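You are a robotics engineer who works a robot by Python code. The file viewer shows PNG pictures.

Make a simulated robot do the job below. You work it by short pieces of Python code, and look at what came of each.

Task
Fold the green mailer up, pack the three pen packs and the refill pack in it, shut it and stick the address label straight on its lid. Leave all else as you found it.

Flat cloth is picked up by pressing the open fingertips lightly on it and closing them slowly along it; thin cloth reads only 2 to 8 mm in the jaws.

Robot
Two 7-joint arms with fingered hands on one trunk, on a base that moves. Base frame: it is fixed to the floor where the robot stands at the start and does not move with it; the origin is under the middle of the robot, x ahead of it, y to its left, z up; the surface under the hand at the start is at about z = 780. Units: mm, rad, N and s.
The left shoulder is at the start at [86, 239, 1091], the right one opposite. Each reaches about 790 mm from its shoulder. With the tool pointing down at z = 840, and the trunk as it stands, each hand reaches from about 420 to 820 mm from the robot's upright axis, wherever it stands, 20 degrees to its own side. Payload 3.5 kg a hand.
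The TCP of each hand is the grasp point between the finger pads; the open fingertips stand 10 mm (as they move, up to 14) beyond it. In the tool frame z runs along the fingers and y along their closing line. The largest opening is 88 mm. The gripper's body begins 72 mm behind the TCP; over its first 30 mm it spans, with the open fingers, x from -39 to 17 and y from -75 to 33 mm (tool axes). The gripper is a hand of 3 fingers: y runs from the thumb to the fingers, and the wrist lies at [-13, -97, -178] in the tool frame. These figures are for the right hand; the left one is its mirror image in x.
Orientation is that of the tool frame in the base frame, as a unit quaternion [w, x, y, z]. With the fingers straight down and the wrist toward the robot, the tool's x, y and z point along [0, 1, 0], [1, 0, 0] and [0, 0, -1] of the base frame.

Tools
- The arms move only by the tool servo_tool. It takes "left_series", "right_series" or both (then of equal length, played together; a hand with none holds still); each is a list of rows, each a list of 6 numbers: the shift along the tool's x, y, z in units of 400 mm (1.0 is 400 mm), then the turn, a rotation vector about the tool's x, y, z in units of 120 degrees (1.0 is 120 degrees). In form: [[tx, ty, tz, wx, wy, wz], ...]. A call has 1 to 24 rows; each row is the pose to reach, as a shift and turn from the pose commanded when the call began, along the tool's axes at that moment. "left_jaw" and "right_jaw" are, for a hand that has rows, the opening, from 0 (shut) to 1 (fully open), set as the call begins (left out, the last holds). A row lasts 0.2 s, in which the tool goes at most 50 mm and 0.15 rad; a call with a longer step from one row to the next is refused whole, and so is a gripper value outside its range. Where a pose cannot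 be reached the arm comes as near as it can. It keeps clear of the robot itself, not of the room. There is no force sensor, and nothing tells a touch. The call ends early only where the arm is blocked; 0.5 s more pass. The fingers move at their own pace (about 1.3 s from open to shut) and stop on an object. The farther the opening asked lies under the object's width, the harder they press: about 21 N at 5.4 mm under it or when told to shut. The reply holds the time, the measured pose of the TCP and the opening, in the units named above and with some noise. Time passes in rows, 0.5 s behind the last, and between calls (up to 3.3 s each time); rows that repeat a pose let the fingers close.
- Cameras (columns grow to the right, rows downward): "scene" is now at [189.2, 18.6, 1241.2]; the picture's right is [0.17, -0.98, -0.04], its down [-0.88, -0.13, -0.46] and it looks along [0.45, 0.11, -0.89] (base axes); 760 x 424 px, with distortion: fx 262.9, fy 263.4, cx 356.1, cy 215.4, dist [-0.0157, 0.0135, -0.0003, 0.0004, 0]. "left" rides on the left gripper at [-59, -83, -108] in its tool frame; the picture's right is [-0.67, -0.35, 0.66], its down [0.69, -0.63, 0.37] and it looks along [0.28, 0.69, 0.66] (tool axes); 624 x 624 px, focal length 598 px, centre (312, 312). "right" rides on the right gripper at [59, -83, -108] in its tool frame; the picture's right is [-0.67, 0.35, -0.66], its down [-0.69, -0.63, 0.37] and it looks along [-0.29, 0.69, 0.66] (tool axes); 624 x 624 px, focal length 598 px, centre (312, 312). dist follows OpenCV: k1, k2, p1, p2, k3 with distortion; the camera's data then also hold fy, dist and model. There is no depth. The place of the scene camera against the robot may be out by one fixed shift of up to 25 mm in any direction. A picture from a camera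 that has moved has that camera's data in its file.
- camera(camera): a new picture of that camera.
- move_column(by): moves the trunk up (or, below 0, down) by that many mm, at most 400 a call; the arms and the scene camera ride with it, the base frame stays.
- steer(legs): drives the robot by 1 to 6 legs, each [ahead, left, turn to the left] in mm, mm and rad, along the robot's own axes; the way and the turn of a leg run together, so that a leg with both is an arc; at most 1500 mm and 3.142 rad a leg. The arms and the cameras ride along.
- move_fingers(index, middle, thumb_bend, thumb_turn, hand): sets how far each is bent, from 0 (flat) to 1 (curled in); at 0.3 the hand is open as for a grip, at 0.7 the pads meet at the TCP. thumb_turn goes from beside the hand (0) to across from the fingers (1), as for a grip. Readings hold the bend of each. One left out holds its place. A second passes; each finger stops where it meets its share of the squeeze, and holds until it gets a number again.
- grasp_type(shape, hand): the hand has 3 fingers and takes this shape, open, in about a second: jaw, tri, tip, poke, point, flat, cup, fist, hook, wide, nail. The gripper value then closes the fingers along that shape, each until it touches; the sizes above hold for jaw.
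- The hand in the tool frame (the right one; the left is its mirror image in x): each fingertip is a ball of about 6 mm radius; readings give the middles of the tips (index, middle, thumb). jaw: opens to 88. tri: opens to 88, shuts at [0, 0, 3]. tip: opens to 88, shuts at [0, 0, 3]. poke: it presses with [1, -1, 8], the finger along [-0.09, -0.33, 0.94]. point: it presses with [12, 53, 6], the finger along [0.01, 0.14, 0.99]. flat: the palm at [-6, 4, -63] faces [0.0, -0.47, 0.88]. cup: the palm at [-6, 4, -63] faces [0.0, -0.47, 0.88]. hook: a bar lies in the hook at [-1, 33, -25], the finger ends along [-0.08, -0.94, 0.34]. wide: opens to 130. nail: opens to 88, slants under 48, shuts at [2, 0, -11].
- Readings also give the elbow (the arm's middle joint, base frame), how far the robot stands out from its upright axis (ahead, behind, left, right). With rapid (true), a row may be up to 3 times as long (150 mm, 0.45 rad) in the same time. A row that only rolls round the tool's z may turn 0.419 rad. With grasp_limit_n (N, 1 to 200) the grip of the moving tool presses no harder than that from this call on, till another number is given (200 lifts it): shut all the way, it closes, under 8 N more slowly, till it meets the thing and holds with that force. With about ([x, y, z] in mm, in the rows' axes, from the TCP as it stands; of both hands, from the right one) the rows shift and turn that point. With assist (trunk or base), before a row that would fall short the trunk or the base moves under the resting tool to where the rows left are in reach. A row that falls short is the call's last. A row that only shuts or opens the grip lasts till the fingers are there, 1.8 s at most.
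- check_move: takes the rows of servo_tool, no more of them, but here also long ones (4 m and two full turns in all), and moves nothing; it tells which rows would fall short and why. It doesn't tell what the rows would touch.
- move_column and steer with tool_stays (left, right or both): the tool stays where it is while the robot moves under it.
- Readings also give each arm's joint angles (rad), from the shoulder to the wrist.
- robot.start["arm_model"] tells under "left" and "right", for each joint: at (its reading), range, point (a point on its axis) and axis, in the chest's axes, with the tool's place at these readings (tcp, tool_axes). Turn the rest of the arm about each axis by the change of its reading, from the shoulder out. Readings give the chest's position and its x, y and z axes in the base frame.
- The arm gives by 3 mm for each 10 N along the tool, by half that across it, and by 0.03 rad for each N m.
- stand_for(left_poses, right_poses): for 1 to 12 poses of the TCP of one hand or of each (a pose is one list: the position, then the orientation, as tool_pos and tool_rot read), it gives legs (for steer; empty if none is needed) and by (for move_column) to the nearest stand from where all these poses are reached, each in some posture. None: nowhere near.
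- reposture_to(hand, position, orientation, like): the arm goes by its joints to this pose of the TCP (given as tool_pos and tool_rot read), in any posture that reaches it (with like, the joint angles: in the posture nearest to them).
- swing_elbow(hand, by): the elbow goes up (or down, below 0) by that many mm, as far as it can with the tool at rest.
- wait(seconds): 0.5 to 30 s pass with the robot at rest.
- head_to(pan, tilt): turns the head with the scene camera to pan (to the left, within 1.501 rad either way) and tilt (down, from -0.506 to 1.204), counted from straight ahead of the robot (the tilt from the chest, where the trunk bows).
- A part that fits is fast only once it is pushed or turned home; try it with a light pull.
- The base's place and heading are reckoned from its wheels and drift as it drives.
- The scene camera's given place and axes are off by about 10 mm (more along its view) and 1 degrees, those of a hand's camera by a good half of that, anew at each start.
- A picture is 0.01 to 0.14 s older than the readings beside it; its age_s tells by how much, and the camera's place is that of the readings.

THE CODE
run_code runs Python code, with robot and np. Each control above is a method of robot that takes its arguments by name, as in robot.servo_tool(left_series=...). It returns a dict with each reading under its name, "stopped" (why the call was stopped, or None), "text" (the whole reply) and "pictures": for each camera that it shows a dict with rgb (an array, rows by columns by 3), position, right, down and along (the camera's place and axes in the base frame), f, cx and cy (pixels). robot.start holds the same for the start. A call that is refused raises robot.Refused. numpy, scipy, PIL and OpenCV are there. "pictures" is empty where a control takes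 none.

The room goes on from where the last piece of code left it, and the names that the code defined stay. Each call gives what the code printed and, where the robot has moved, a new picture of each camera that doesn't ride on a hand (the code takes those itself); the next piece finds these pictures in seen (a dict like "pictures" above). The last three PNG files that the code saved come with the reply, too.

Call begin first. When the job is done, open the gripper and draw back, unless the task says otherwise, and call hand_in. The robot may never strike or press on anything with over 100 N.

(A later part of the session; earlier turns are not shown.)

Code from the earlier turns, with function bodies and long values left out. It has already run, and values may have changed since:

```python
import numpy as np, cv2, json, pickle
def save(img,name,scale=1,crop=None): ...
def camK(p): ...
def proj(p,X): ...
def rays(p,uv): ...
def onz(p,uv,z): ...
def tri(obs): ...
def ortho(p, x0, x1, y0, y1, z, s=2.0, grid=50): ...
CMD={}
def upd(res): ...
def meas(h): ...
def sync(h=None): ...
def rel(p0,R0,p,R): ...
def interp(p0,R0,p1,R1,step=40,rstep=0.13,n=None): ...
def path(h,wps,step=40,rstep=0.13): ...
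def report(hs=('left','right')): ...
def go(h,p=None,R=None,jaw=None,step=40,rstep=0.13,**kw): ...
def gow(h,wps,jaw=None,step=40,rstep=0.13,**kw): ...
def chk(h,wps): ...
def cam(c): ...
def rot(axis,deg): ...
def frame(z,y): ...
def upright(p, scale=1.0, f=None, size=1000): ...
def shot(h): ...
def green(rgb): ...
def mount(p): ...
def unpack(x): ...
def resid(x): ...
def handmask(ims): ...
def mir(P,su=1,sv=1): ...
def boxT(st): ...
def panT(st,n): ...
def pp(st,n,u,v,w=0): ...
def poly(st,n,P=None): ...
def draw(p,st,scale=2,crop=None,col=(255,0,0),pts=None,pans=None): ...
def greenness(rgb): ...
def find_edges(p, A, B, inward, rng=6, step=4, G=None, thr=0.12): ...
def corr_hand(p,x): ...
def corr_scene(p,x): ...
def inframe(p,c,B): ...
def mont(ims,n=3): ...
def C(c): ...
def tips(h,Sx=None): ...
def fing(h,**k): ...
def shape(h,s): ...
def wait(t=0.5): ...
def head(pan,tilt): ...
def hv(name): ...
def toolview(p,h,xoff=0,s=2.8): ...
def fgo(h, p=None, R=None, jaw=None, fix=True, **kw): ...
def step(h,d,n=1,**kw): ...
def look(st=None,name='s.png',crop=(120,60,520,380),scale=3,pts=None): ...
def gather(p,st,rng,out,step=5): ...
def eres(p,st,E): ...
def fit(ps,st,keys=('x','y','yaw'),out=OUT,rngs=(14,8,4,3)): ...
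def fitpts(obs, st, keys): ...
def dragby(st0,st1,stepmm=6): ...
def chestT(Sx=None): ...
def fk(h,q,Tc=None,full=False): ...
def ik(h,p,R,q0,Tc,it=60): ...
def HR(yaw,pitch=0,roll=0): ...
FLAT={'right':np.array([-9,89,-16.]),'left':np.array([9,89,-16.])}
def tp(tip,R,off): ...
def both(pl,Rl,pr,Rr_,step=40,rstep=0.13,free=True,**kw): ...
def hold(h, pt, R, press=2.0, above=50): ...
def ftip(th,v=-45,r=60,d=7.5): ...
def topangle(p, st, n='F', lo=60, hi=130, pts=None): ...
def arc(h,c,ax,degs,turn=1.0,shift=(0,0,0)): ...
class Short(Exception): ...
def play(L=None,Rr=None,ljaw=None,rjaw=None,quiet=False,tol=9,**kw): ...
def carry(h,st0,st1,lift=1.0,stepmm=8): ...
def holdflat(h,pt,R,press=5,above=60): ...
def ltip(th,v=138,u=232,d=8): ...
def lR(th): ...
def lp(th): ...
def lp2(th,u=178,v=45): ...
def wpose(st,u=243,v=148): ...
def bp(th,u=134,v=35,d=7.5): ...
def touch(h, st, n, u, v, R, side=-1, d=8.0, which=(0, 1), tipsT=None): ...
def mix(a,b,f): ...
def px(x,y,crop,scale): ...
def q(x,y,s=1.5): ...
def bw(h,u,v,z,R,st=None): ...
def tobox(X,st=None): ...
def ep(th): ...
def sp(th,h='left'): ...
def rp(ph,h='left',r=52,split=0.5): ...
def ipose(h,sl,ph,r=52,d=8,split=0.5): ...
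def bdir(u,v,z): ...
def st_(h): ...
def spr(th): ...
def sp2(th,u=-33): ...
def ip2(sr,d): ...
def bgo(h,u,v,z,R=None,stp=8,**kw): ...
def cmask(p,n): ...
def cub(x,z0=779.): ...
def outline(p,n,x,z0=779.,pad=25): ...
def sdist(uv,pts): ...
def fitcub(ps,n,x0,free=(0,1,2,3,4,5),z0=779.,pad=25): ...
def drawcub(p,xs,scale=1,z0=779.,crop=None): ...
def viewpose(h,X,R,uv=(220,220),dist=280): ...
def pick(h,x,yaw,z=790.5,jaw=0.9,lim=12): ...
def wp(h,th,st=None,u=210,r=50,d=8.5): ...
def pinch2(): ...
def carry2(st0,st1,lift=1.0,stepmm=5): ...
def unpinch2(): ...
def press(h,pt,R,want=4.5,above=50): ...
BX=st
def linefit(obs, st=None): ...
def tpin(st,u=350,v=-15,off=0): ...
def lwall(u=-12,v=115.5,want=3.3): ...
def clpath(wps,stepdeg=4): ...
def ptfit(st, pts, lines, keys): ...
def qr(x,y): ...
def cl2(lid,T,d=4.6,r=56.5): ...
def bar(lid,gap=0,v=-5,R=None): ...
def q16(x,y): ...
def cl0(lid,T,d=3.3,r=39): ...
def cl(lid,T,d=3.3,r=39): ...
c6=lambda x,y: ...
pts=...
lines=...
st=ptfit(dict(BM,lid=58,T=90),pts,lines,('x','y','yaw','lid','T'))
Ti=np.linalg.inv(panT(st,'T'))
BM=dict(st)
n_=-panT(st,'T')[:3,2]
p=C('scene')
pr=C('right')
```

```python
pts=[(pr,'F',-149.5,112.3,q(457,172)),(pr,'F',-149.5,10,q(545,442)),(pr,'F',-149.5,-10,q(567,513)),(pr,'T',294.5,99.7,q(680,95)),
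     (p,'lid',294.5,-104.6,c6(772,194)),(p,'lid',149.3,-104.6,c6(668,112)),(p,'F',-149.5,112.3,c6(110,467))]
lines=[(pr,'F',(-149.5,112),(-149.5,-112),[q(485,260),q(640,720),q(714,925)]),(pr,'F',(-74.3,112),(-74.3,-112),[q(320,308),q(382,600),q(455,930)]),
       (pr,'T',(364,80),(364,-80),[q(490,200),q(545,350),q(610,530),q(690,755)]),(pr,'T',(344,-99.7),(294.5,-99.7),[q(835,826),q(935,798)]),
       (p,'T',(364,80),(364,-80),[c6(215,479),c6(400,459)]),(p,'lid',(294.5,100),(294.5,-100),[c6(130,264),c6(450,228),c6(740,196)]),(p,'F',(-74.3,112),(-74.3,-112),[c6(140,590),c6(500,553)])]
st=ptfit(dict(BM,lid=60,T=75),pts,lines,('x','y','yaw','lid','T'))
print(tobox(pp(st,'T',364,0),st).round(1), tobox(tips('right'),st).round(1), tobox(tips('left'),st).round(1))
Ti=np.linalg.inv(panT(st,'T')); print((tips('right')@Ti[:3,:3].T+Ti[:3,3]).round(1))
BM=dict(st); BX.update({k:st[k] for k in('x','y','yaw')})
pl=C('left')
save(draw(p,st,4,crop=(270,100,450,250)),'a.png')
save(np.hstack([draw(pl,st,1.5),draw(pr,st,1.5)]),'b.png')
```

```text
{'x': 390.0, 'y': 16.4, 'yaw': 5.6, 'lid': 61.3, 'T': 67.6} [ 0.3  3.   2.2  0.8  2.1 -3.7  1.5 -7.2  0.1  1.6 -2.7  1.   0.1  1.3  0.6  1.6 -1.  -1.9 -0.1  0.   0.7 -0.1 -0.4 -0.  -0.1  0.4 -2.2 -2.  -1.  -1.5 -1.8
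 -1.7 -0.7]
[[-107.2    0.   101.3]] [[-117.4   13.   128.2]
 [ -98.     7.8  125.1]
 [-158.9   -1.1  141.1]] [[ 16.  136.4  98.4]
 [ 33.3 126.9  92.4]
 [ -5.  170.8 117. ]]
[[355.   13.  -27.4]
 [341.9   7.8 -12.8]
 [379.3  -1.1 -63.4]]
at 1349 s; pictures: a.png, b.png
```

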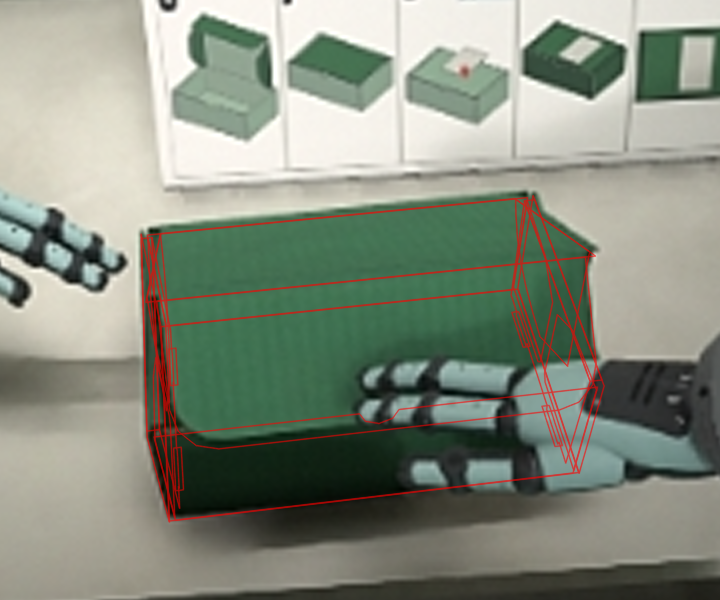

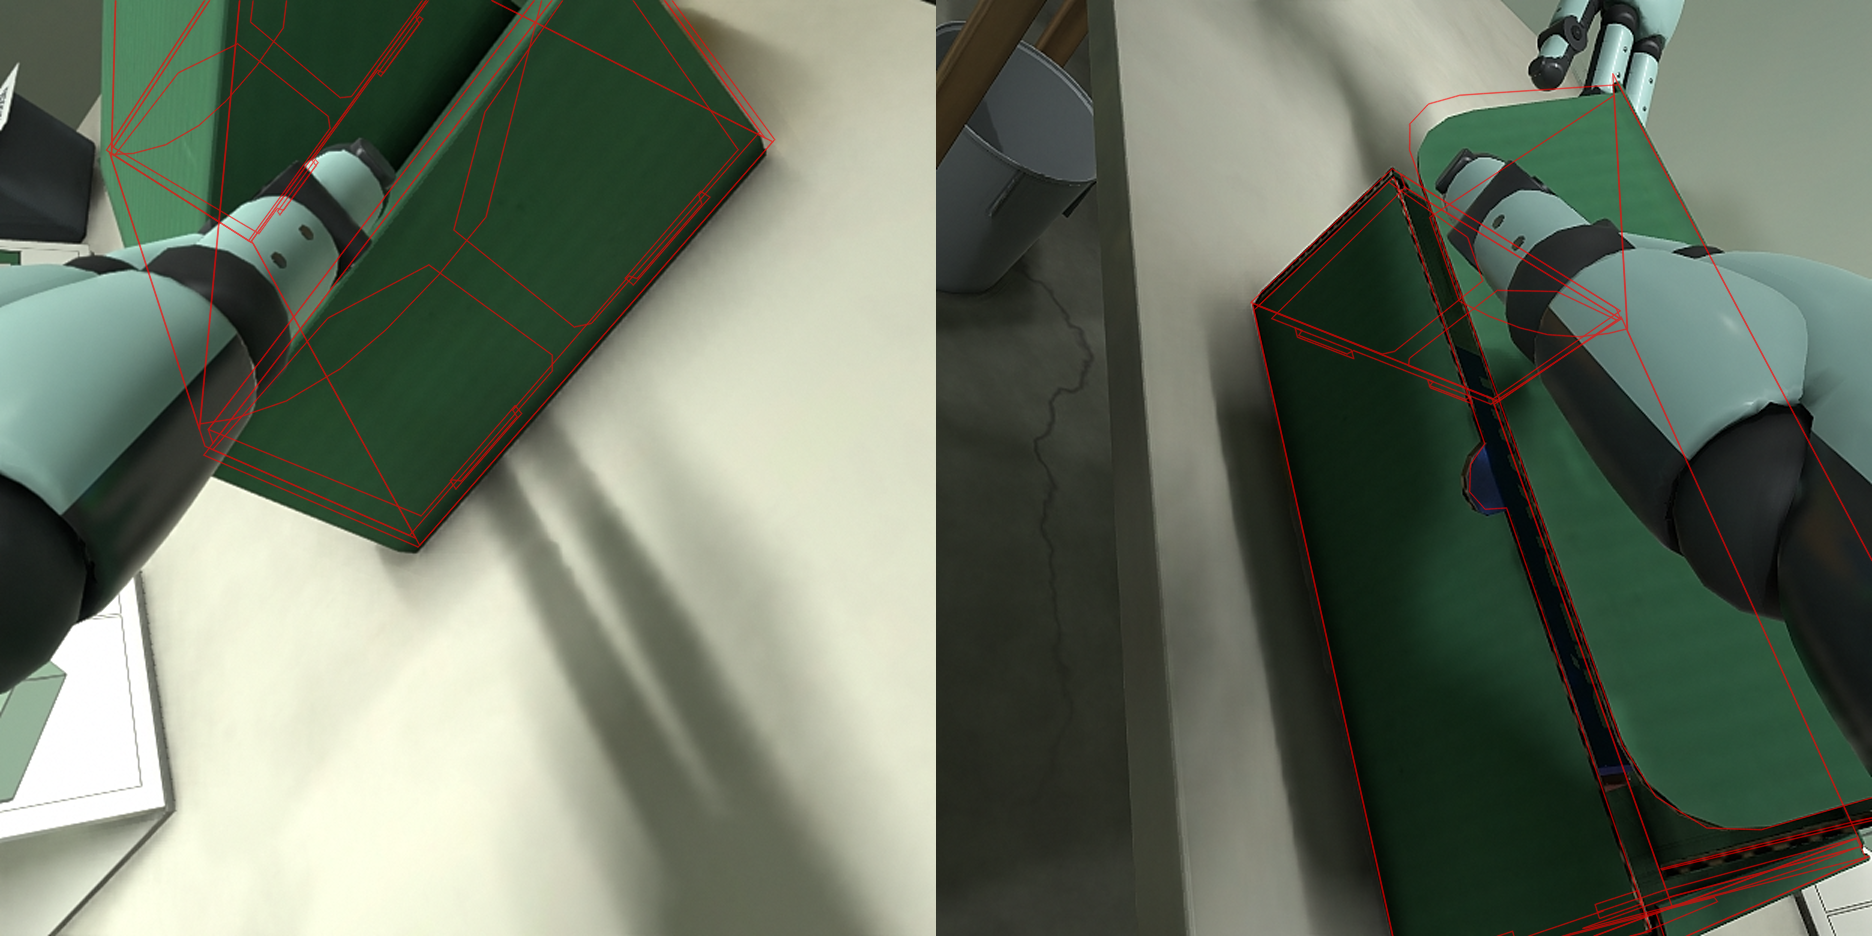

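```python
BM.update(lid=60.5,T=71)
lwall(10,113.8,4.0)
RB=HR(BM['yaw']+55,10)
def cl(lid,T,d=3.5,r=55,v=62): return tp(pp(dict(BM,lid=lid,T=T),'T',294.5+r,v,-d),RB,FLAT['right'])
fgo('right',*cl(60.5,71,d=16))
print(tobox(tips('right'),BM).round(1), tobox(tips('left'),BM).round(1))
p=C('scene'); pr=C('right'); pl=C('left')
save(draw(p,BM,4,crop=(270,100,450,250)),'a.png')
save(np.hstack([draw(pl,None,1.5),draw(pr,BM,1.5)]),'b.png')
```

```text
left pos [370.6 219.1 861.7] err [-0.6  0.7  1. ] rerr [ 0.002  0.004 -0.002] gap 0.0 t 1349.7
left tcp [[  0.4 201.9  61.9]] err [-0.5 -1.   2.9] tips [[-9.2, 121.4, 84.3], [9.3, 112.5, 80.4], [-32.8, 154.2, 102.5]] [0.0, 0.0, 0.32, 0.0]
right pos [231.8   0.2 871.5] err [0.8 1.7 0.4] rerr [-0.001  0.    -0.   ] gap 0.1 t 1354.4
[[-123.4   67.7  125.1]
 [-103.7   63.7  122.1]
 [-163.9   51.   138.2]] [[ -8.8 121.2  85.8]
 [ 10.  111.6  81.9]
 [-32.3 154.1 103.9]]
at 1355 s; pictures: scene, a.png, b.png
```

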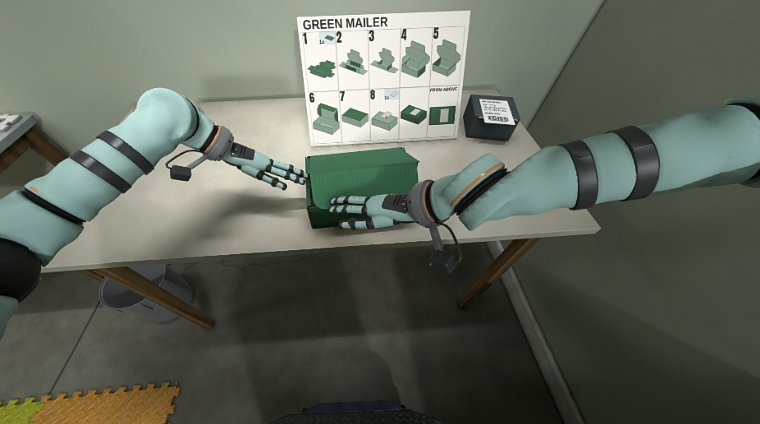

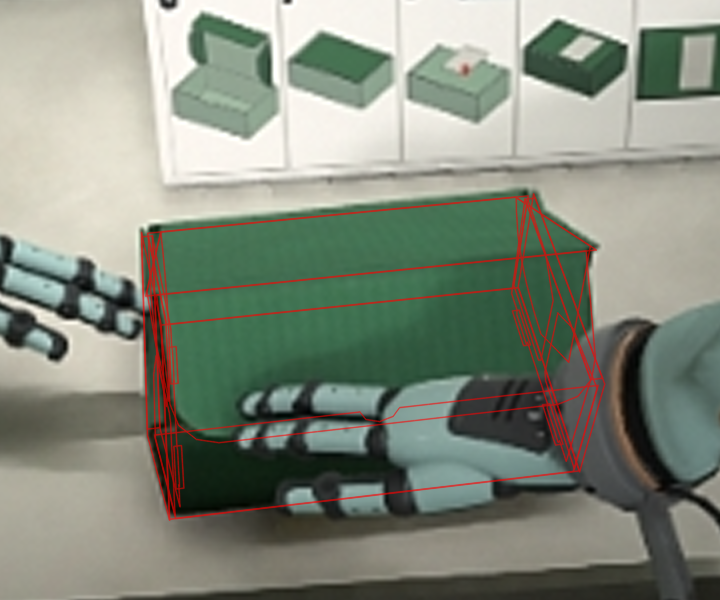

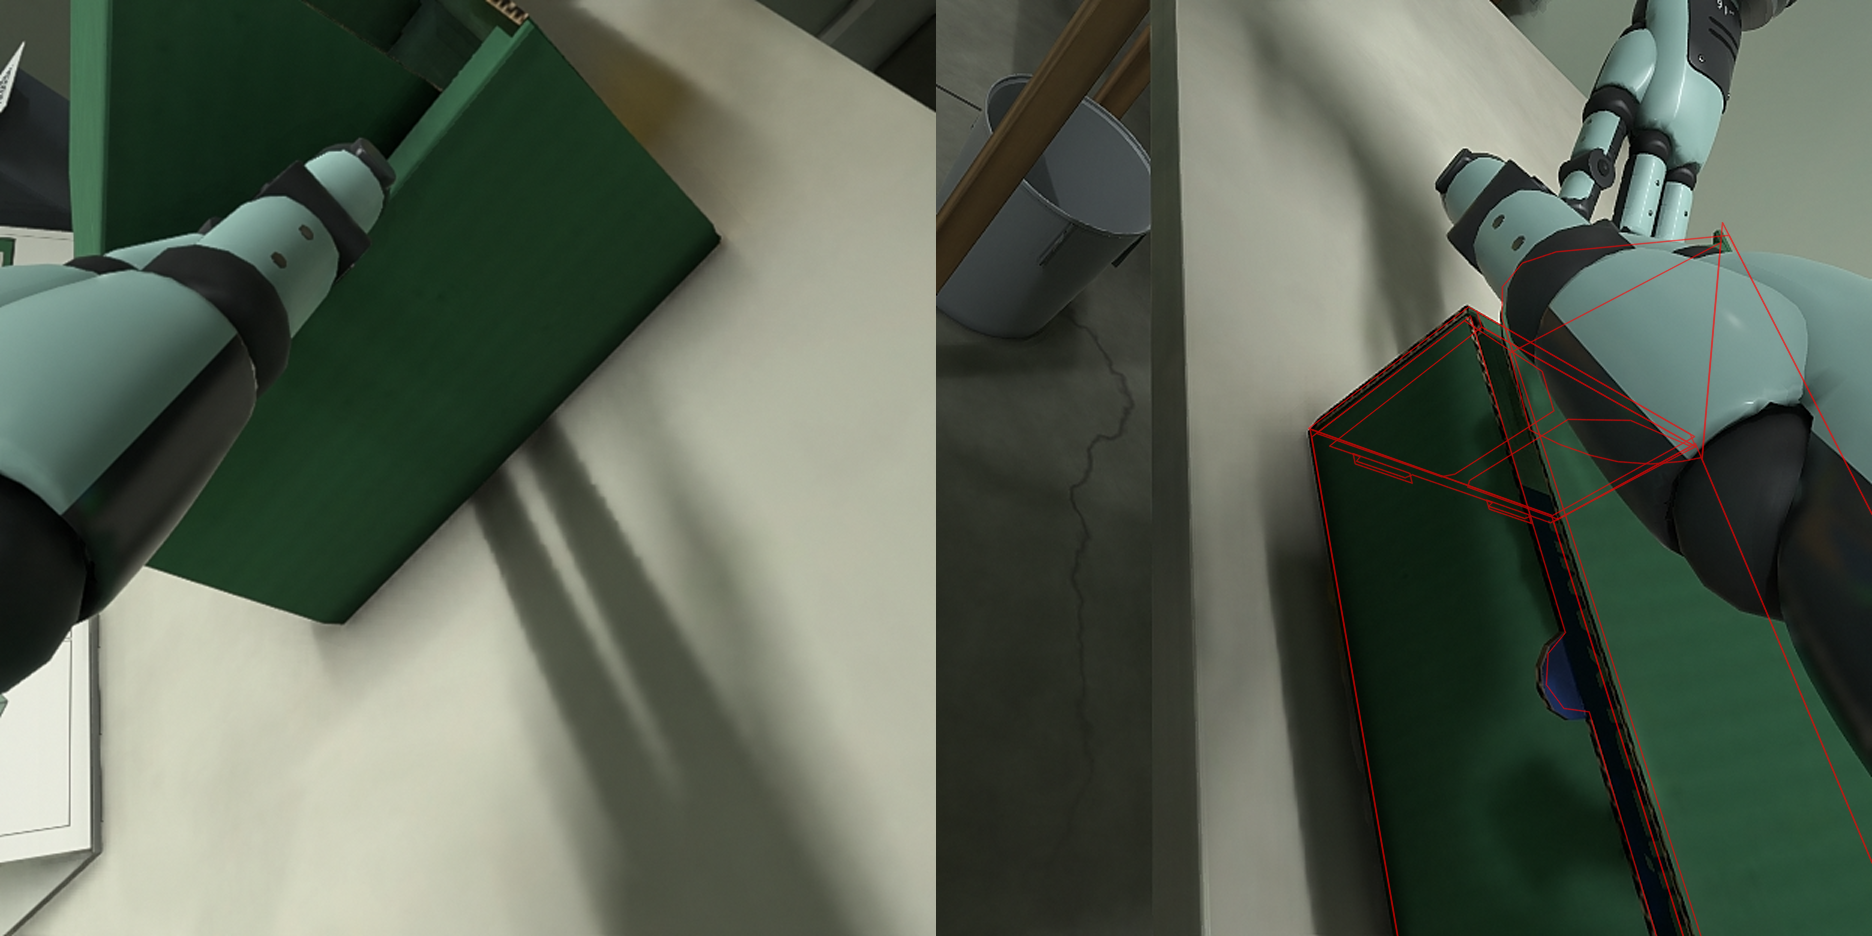

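```python
sync('right')
rows=[cl(60.5,71,d=9),cl(60.5,71)]+clpath([(60.5,71),(57,80),(55,92)],stepdeg=4)
play(Rr=rows)
print(tobox(tips('right'),BM).round(1), tobox(tips('left'),BM).round(1))
p=C('scene'); pr=C('right'); s_=dict(BM,lid=56,T=90)
save(np.vstack([draw(p,None,6,crop=(290,130,440,240)),draw(p,s_,6,crop=(290,130,440,240))]),'a.png')
save(np.hstack([draw(pr,None,1.5),draw(pr,s_,1.5)]),'b.png')
```

```text
right pos [254.8   0.6 862.5] err [-2.4 -0.5 -0.7] rerr [ 0.001 -0.002  0.002] gap 0.1 t 1356.2
[[-100.7   65.9  116.3]
 [ -80.7   61.9  113.8]
 [-141.2   49.1  129.2]] [[ -8.9 120.8  86.1]
 [  9.6 112.5  81.7]
 [-32.5 153.7 104.2]]
at 1356 s; pictures: scene, a.png, b.png
```

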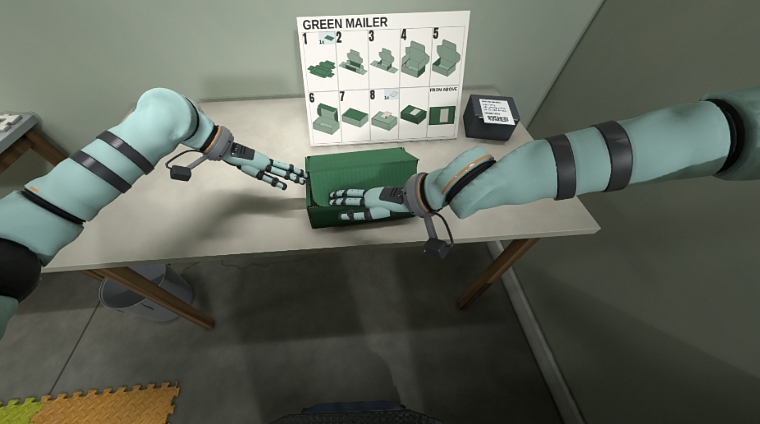

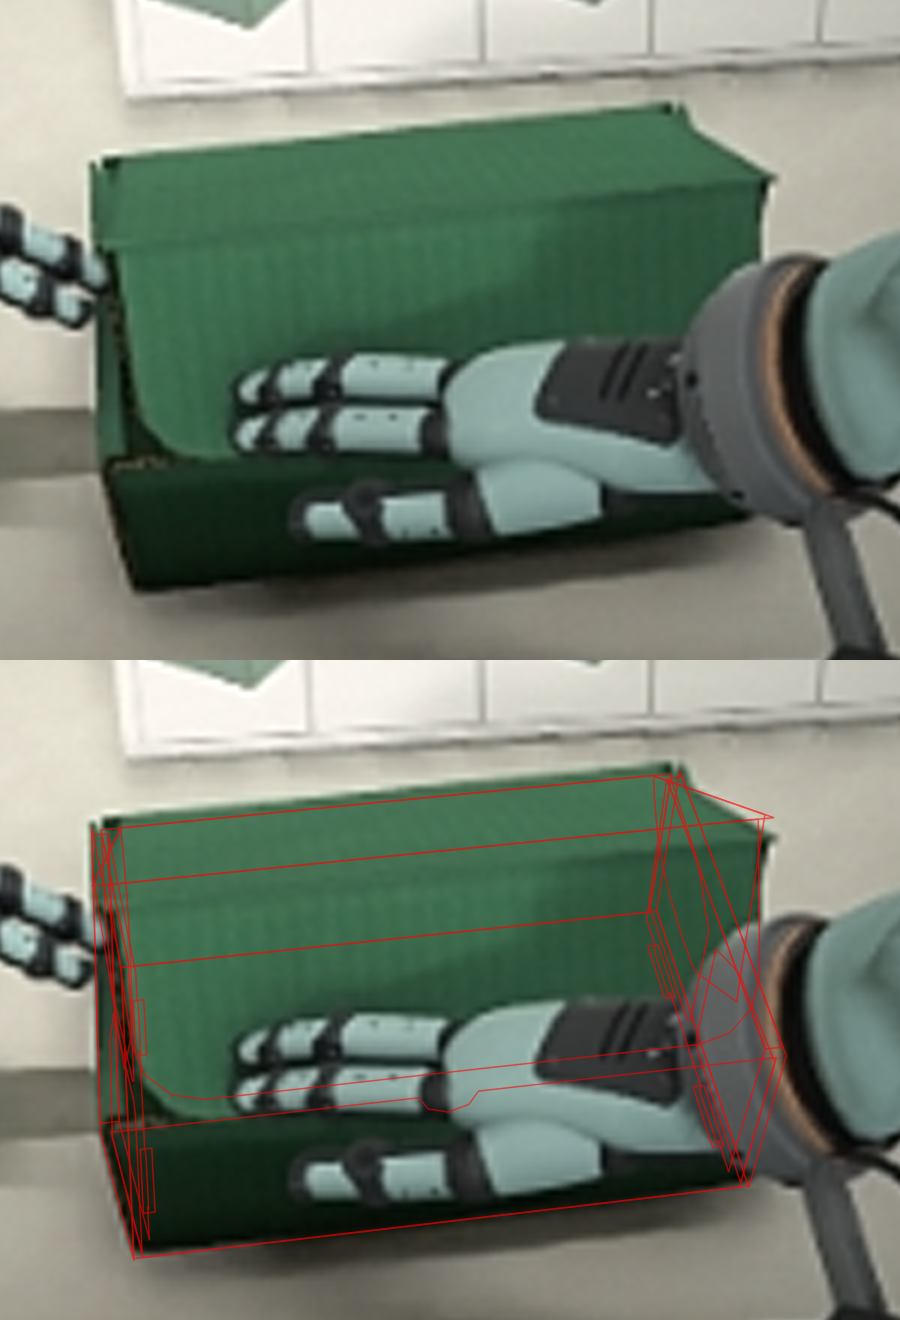

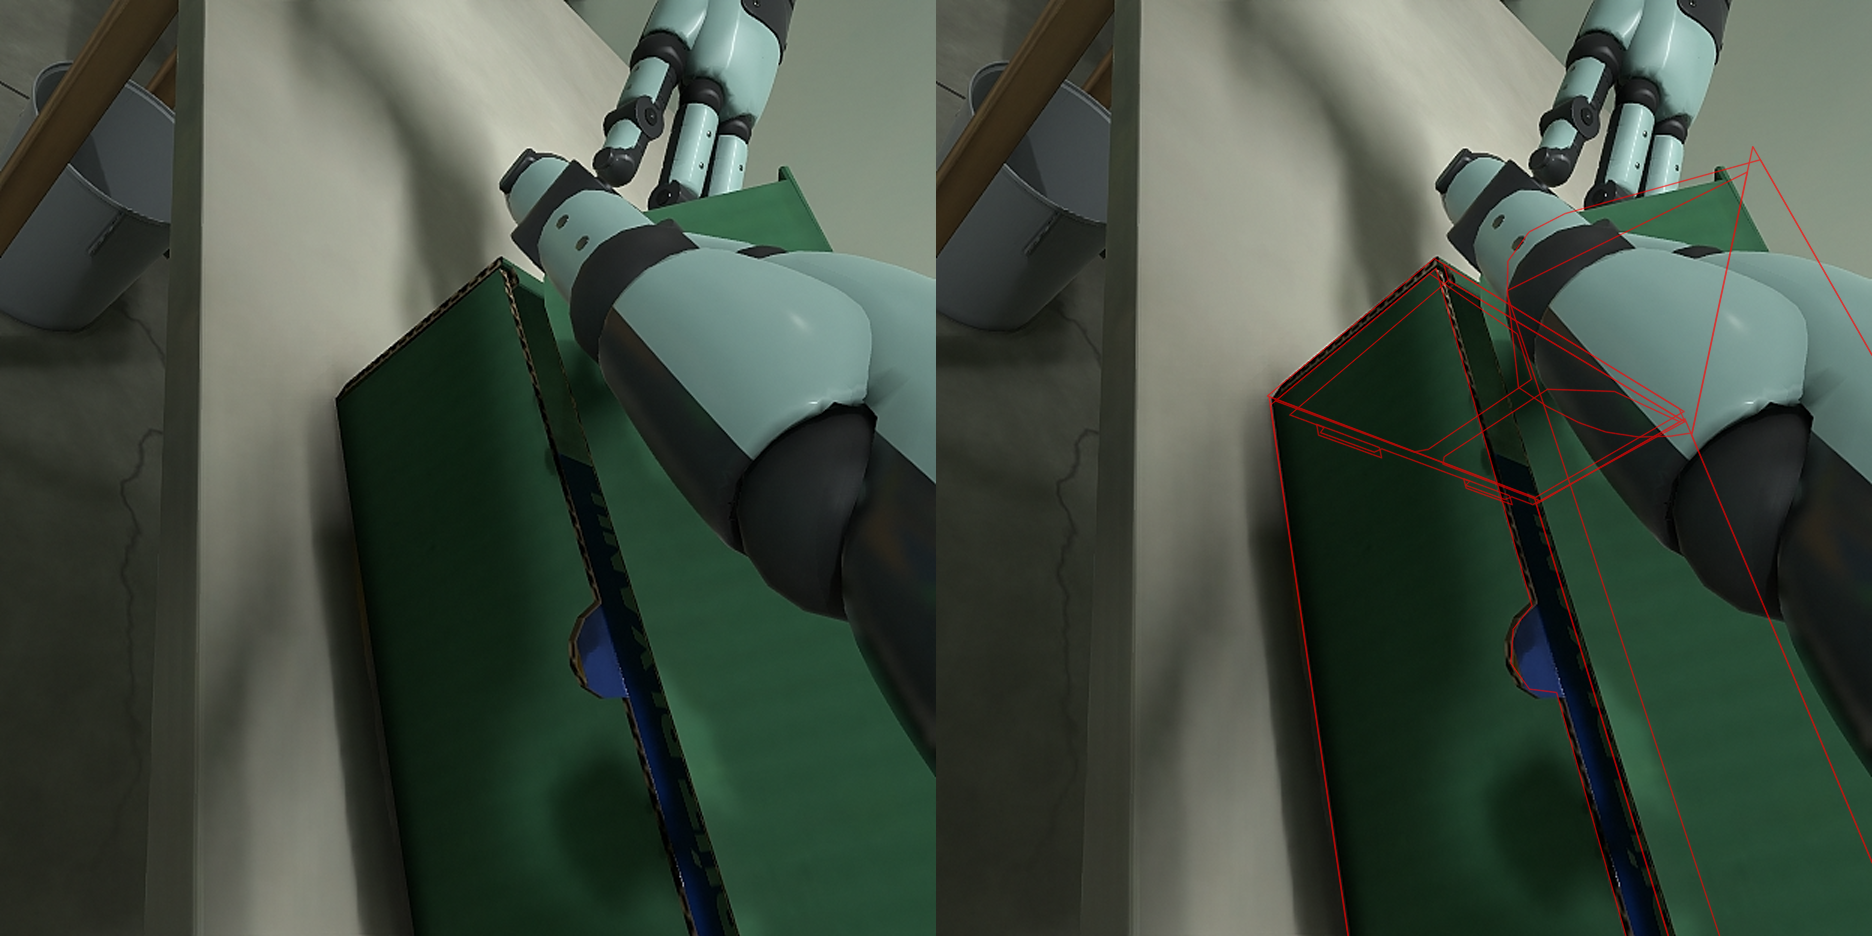

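```python
pts=[(pr,'T',294.5,99.7,q(780,180)),(p,'lid',294.5,-104.6,c6(770,179))]
lines=[(pr,'T',(364,80),(364,-80),[q(560,350),q(595,470),q(660,690),q(737,930)]),
       (p,'T',(364,80),(364,-80),[c6(215,459)]),(p,'lid',(294.5,100),(294.5,-100),[c6(130,247),c6(450,213),c6(740,181)])]
st=ptfit(dict(BM,lid=58,T=85),pts,lines,('lid','T'))
print(tobox(pp(st,'T',364,0),st).round(1))
Ti=np.linalg.inv(panT(st,'T')); print((tips('right')@Ti[:3,:3].T+Ti[:3,3]).round(1))
save(draw(pr,st,1.5),'b.png')
```

```text
{'lid': 60.2, 'T': 71.2} [ 0.8 -5.2  0.5  2.1 -1.5 -0.1  1.7 -0.1 -3.5 -1.8 -2.  -2.3]
[[-103.8   -0.   101.1]]
[[351.6  65.9  -9.3]
 [338.2  61.9   5.8]
 [373.4  49.1 -45.8]]
at 1356 s; pictures: b.png
```

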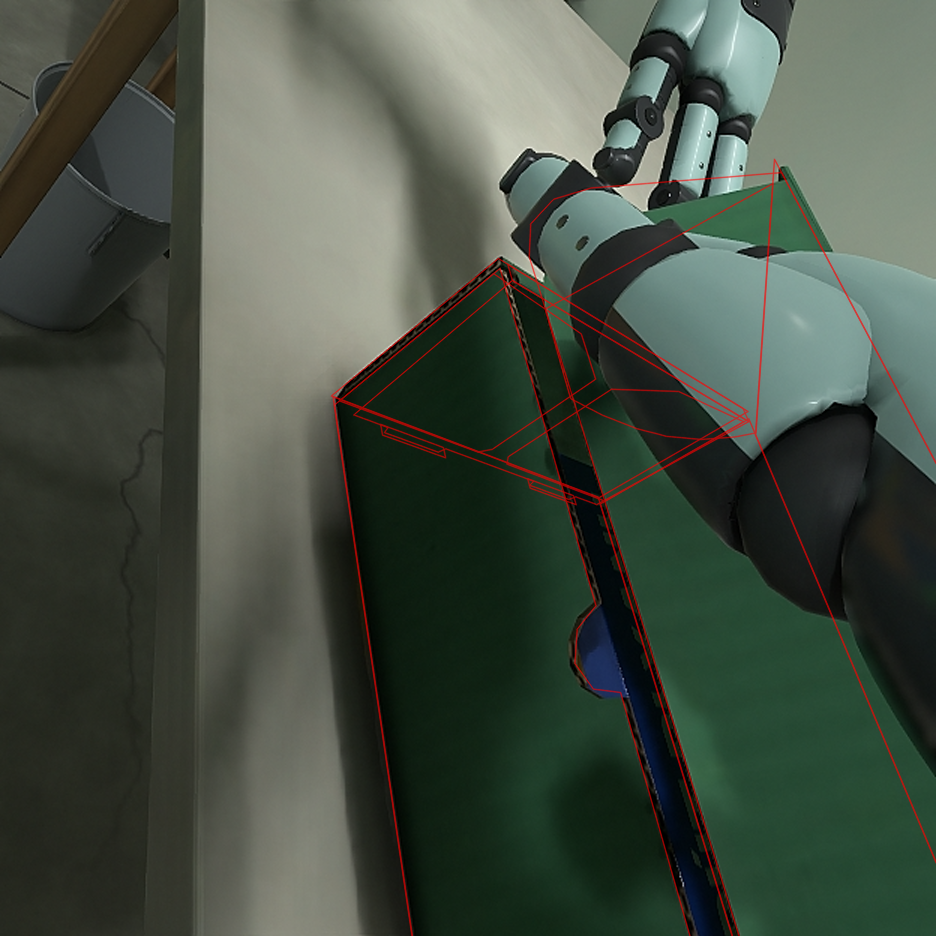

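```python
lines2=lines+[(pr,'T',(344,99.7),(294.5,99.7),[q(650,211),q(700,199)])]
st=ptfit(dict(BM,lid=58,T=85),pts,lines2,('lid','T'))
st=ptfit(dict(BM,lid=58,T=85),pts,lines2,('lid','T','y'))
print(tobox(pp(st,'T',364,0),st).round(1))
Ti=np.linalg.inv(panT(st,'T')); print((tips('right')@Ti[:3,:3].T+Ti[:3,3]).round(1))
for T_ in (80,84,88,92):
    s_=dict(st,T=T_,lid=59); Ti=np.linalg.inv(panT(s_,'T')); print(T_,(tips('right')[1]@Ti[:3,:3].T+Ti[:3,3]).round(1),tobox(pp(s_,'T',364,0),st).round(1))
save(draw(pr,st,1.5),'b.png')
```

```text
{'lid': 58.7, 'T': 89.4} [10.9 -8.4  0.5  0.1 -1.9 -0.6  1.2 -0.7  0.4  0.3  0.1 -0.3 -0.3  1.7]
{'lid': 59.0, 'T': 82.2, 'y': 12.5} [12.6 -1.1  2.6  0.4 -1.7 -0.4  1.5 -0.4 -1.2 -0.2 -0.4 -0.8  0.5 -0.3]
[[-93.7   0.   95.7]]
[[352.   69.8 -18.1]
 [341.4  65.8  -0.9]
 [367.4  53.  -57.7]]
80 [341.4  65.8   0.9] [[-95.8  -0.   97.3]]
84 [341.3  65.8  -2.4] [[-92.    0.   94.3]]
88 [341.1  65.8  -5.7] [[-88.    0.   91.5]]
92 [340.5  65.8  -8.9] [[-83.9   0.   89. ]]
at 1356 s; pictures: b.png
```

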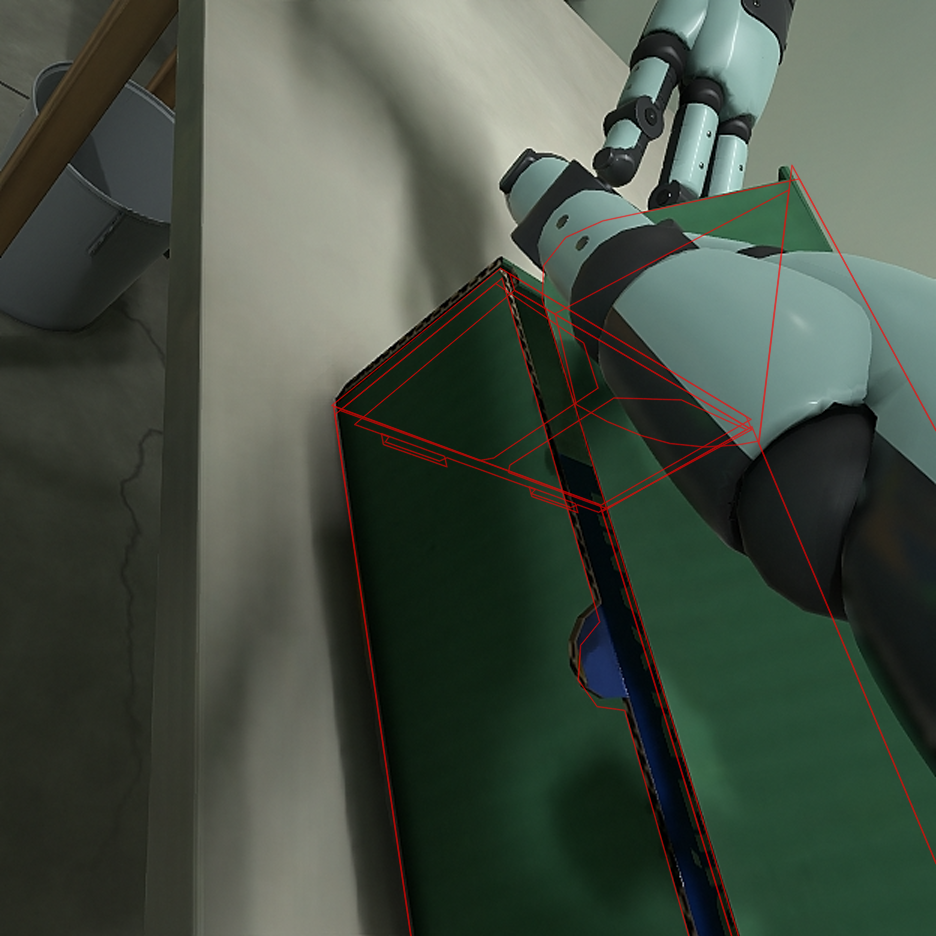

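```python
Rb=boxT(BM)[:3,:3]
f0=tobox(tips('right'),BM)[1]; p0=CMD['right'][0].copy()
def fp(u,h,v=None): return (p0+Rb@np.array([u-f0[0],0 if v is None else v-f0[1],h-f0[2]]),RB)
rows=[fp(-75,112),fp(-69,109.5),fp(-64.5,106.5),fp(-64.5,102),fp(-65,97),fp(-67,92.5)]
play(Rr=rows)
print(tobox(tips('right'),BM).round(1), tobox(tips('left'),BM).round(1))
p=C('scene'); pr=C('right'); s_=dict(BM,lid=66,T=104)
save(np.vstack([draw(p,None,6,crop=(290,130,440,240)),draw(p,s_,6,crop=(290,130,440,240))]),'a.png')
save(np.hstack([draw(pr,None,1.5),draw(pr,s_,1.5)]),'b.png')
```

```text
right pos [267.6   2.2 840.1] err [-3.2 -0.2 -1.7] rerr [ 0.001 -0.002  0.004] gap 0.1 t 1357.9
[[ -87.9   66.3   93.9]
 [ -68.1   62.4   89.2]
 [-128.4   49.4  106.8]] [[ -8.9 120.9  86.3]
 [ 10.  112.6  80.8]
 [-32.5 153.9 104.4]]
at 1358 s; pictures: scene, a.png, b.png
```

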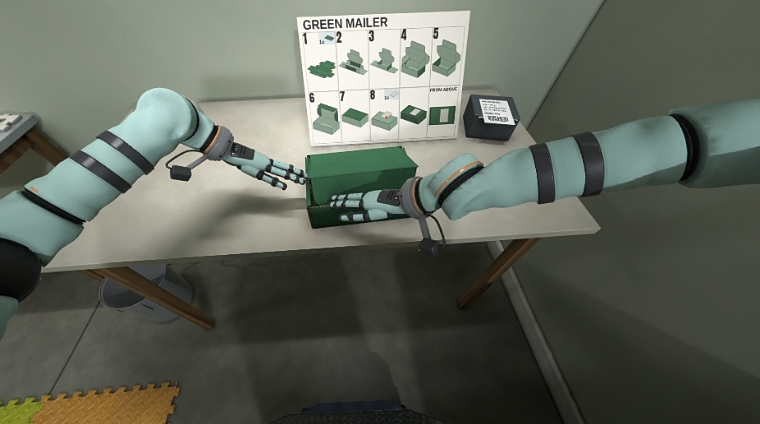

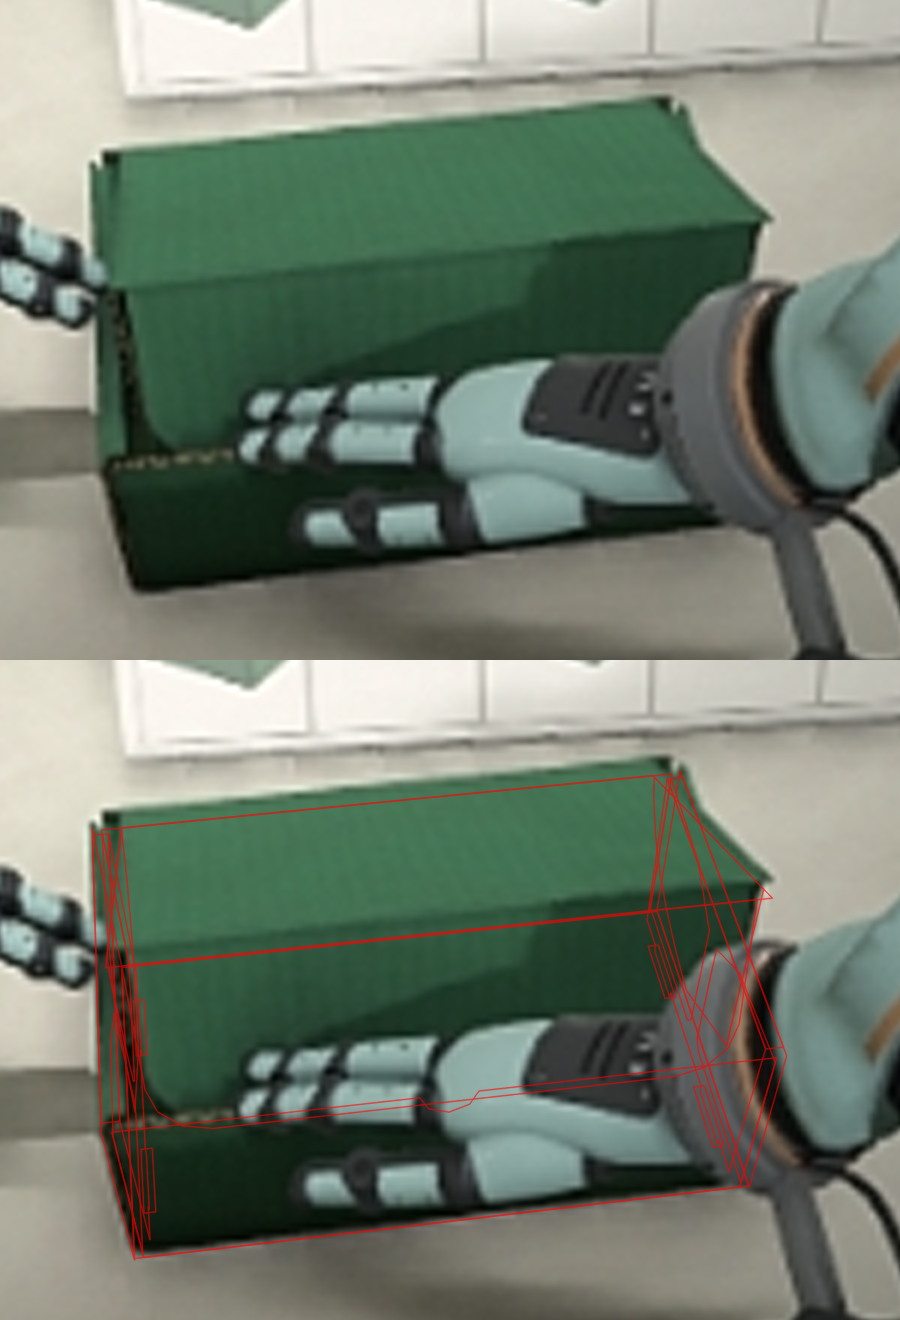

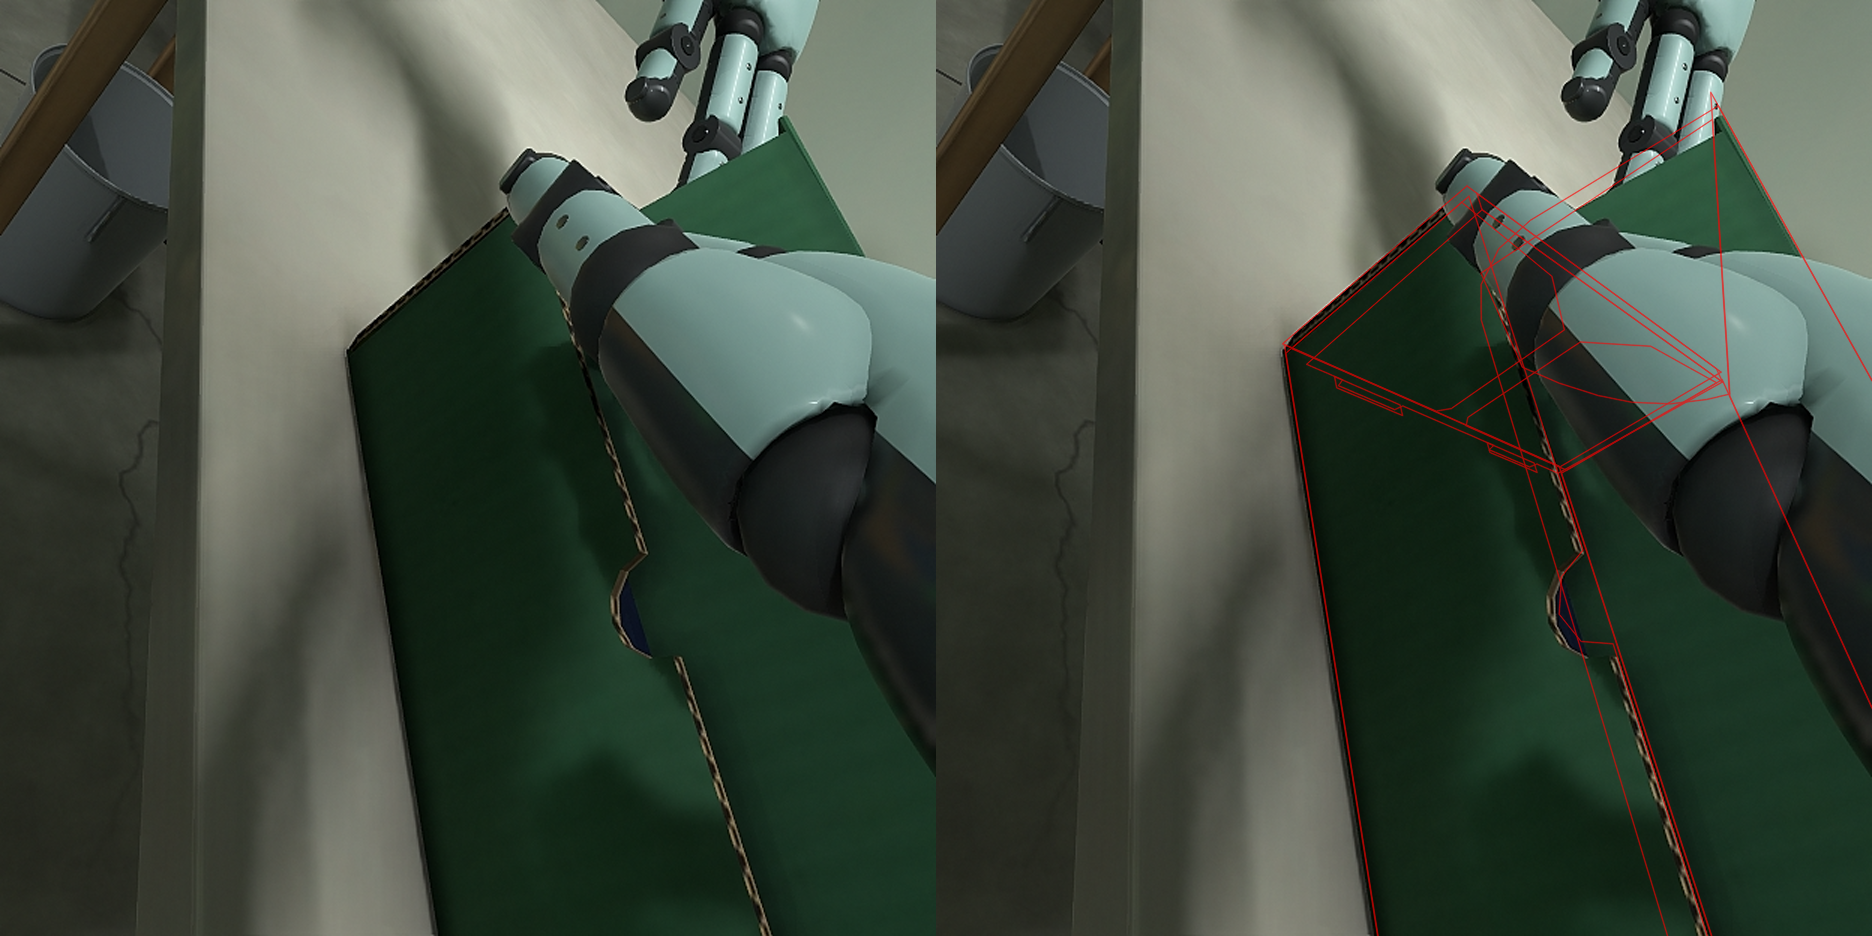

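```python
play(Rr=[fp(-68,89.5),fp(-69.5,87),fp(-76,88),fp(-90,100),fp(-100,130,50),fp(-100,165,30)],quiet=True)
step('left',[0,12,16],n=2)
print(tobox(tips('right'),BM).round(1), tobox(tips('left'),BM).round(1))
p=C('scene'); pr=C('right'); s_=dict(BM,lid=68,T=103)
save(np.vstack([draw(p,None,6,crop=(290,130,440,240)),draw(p,s_,6,crop=(290,130,440,240))]),'a.png')
save(np.hstack([draw(pr,None,1.5),draw(pr,s_,1.5)]),'b.png')
```

```text
[[-120.    35.   171. ]
 [ -99.8   31.   169.1]
 [-160.3   18.   184.1]] [[ -8.8 134.1  98.7]
 [ 10.  126.1  93.1]
 [-32.2 166.8 117.5]]
at 1361 s; pictures: scene, a.png, b.png
```

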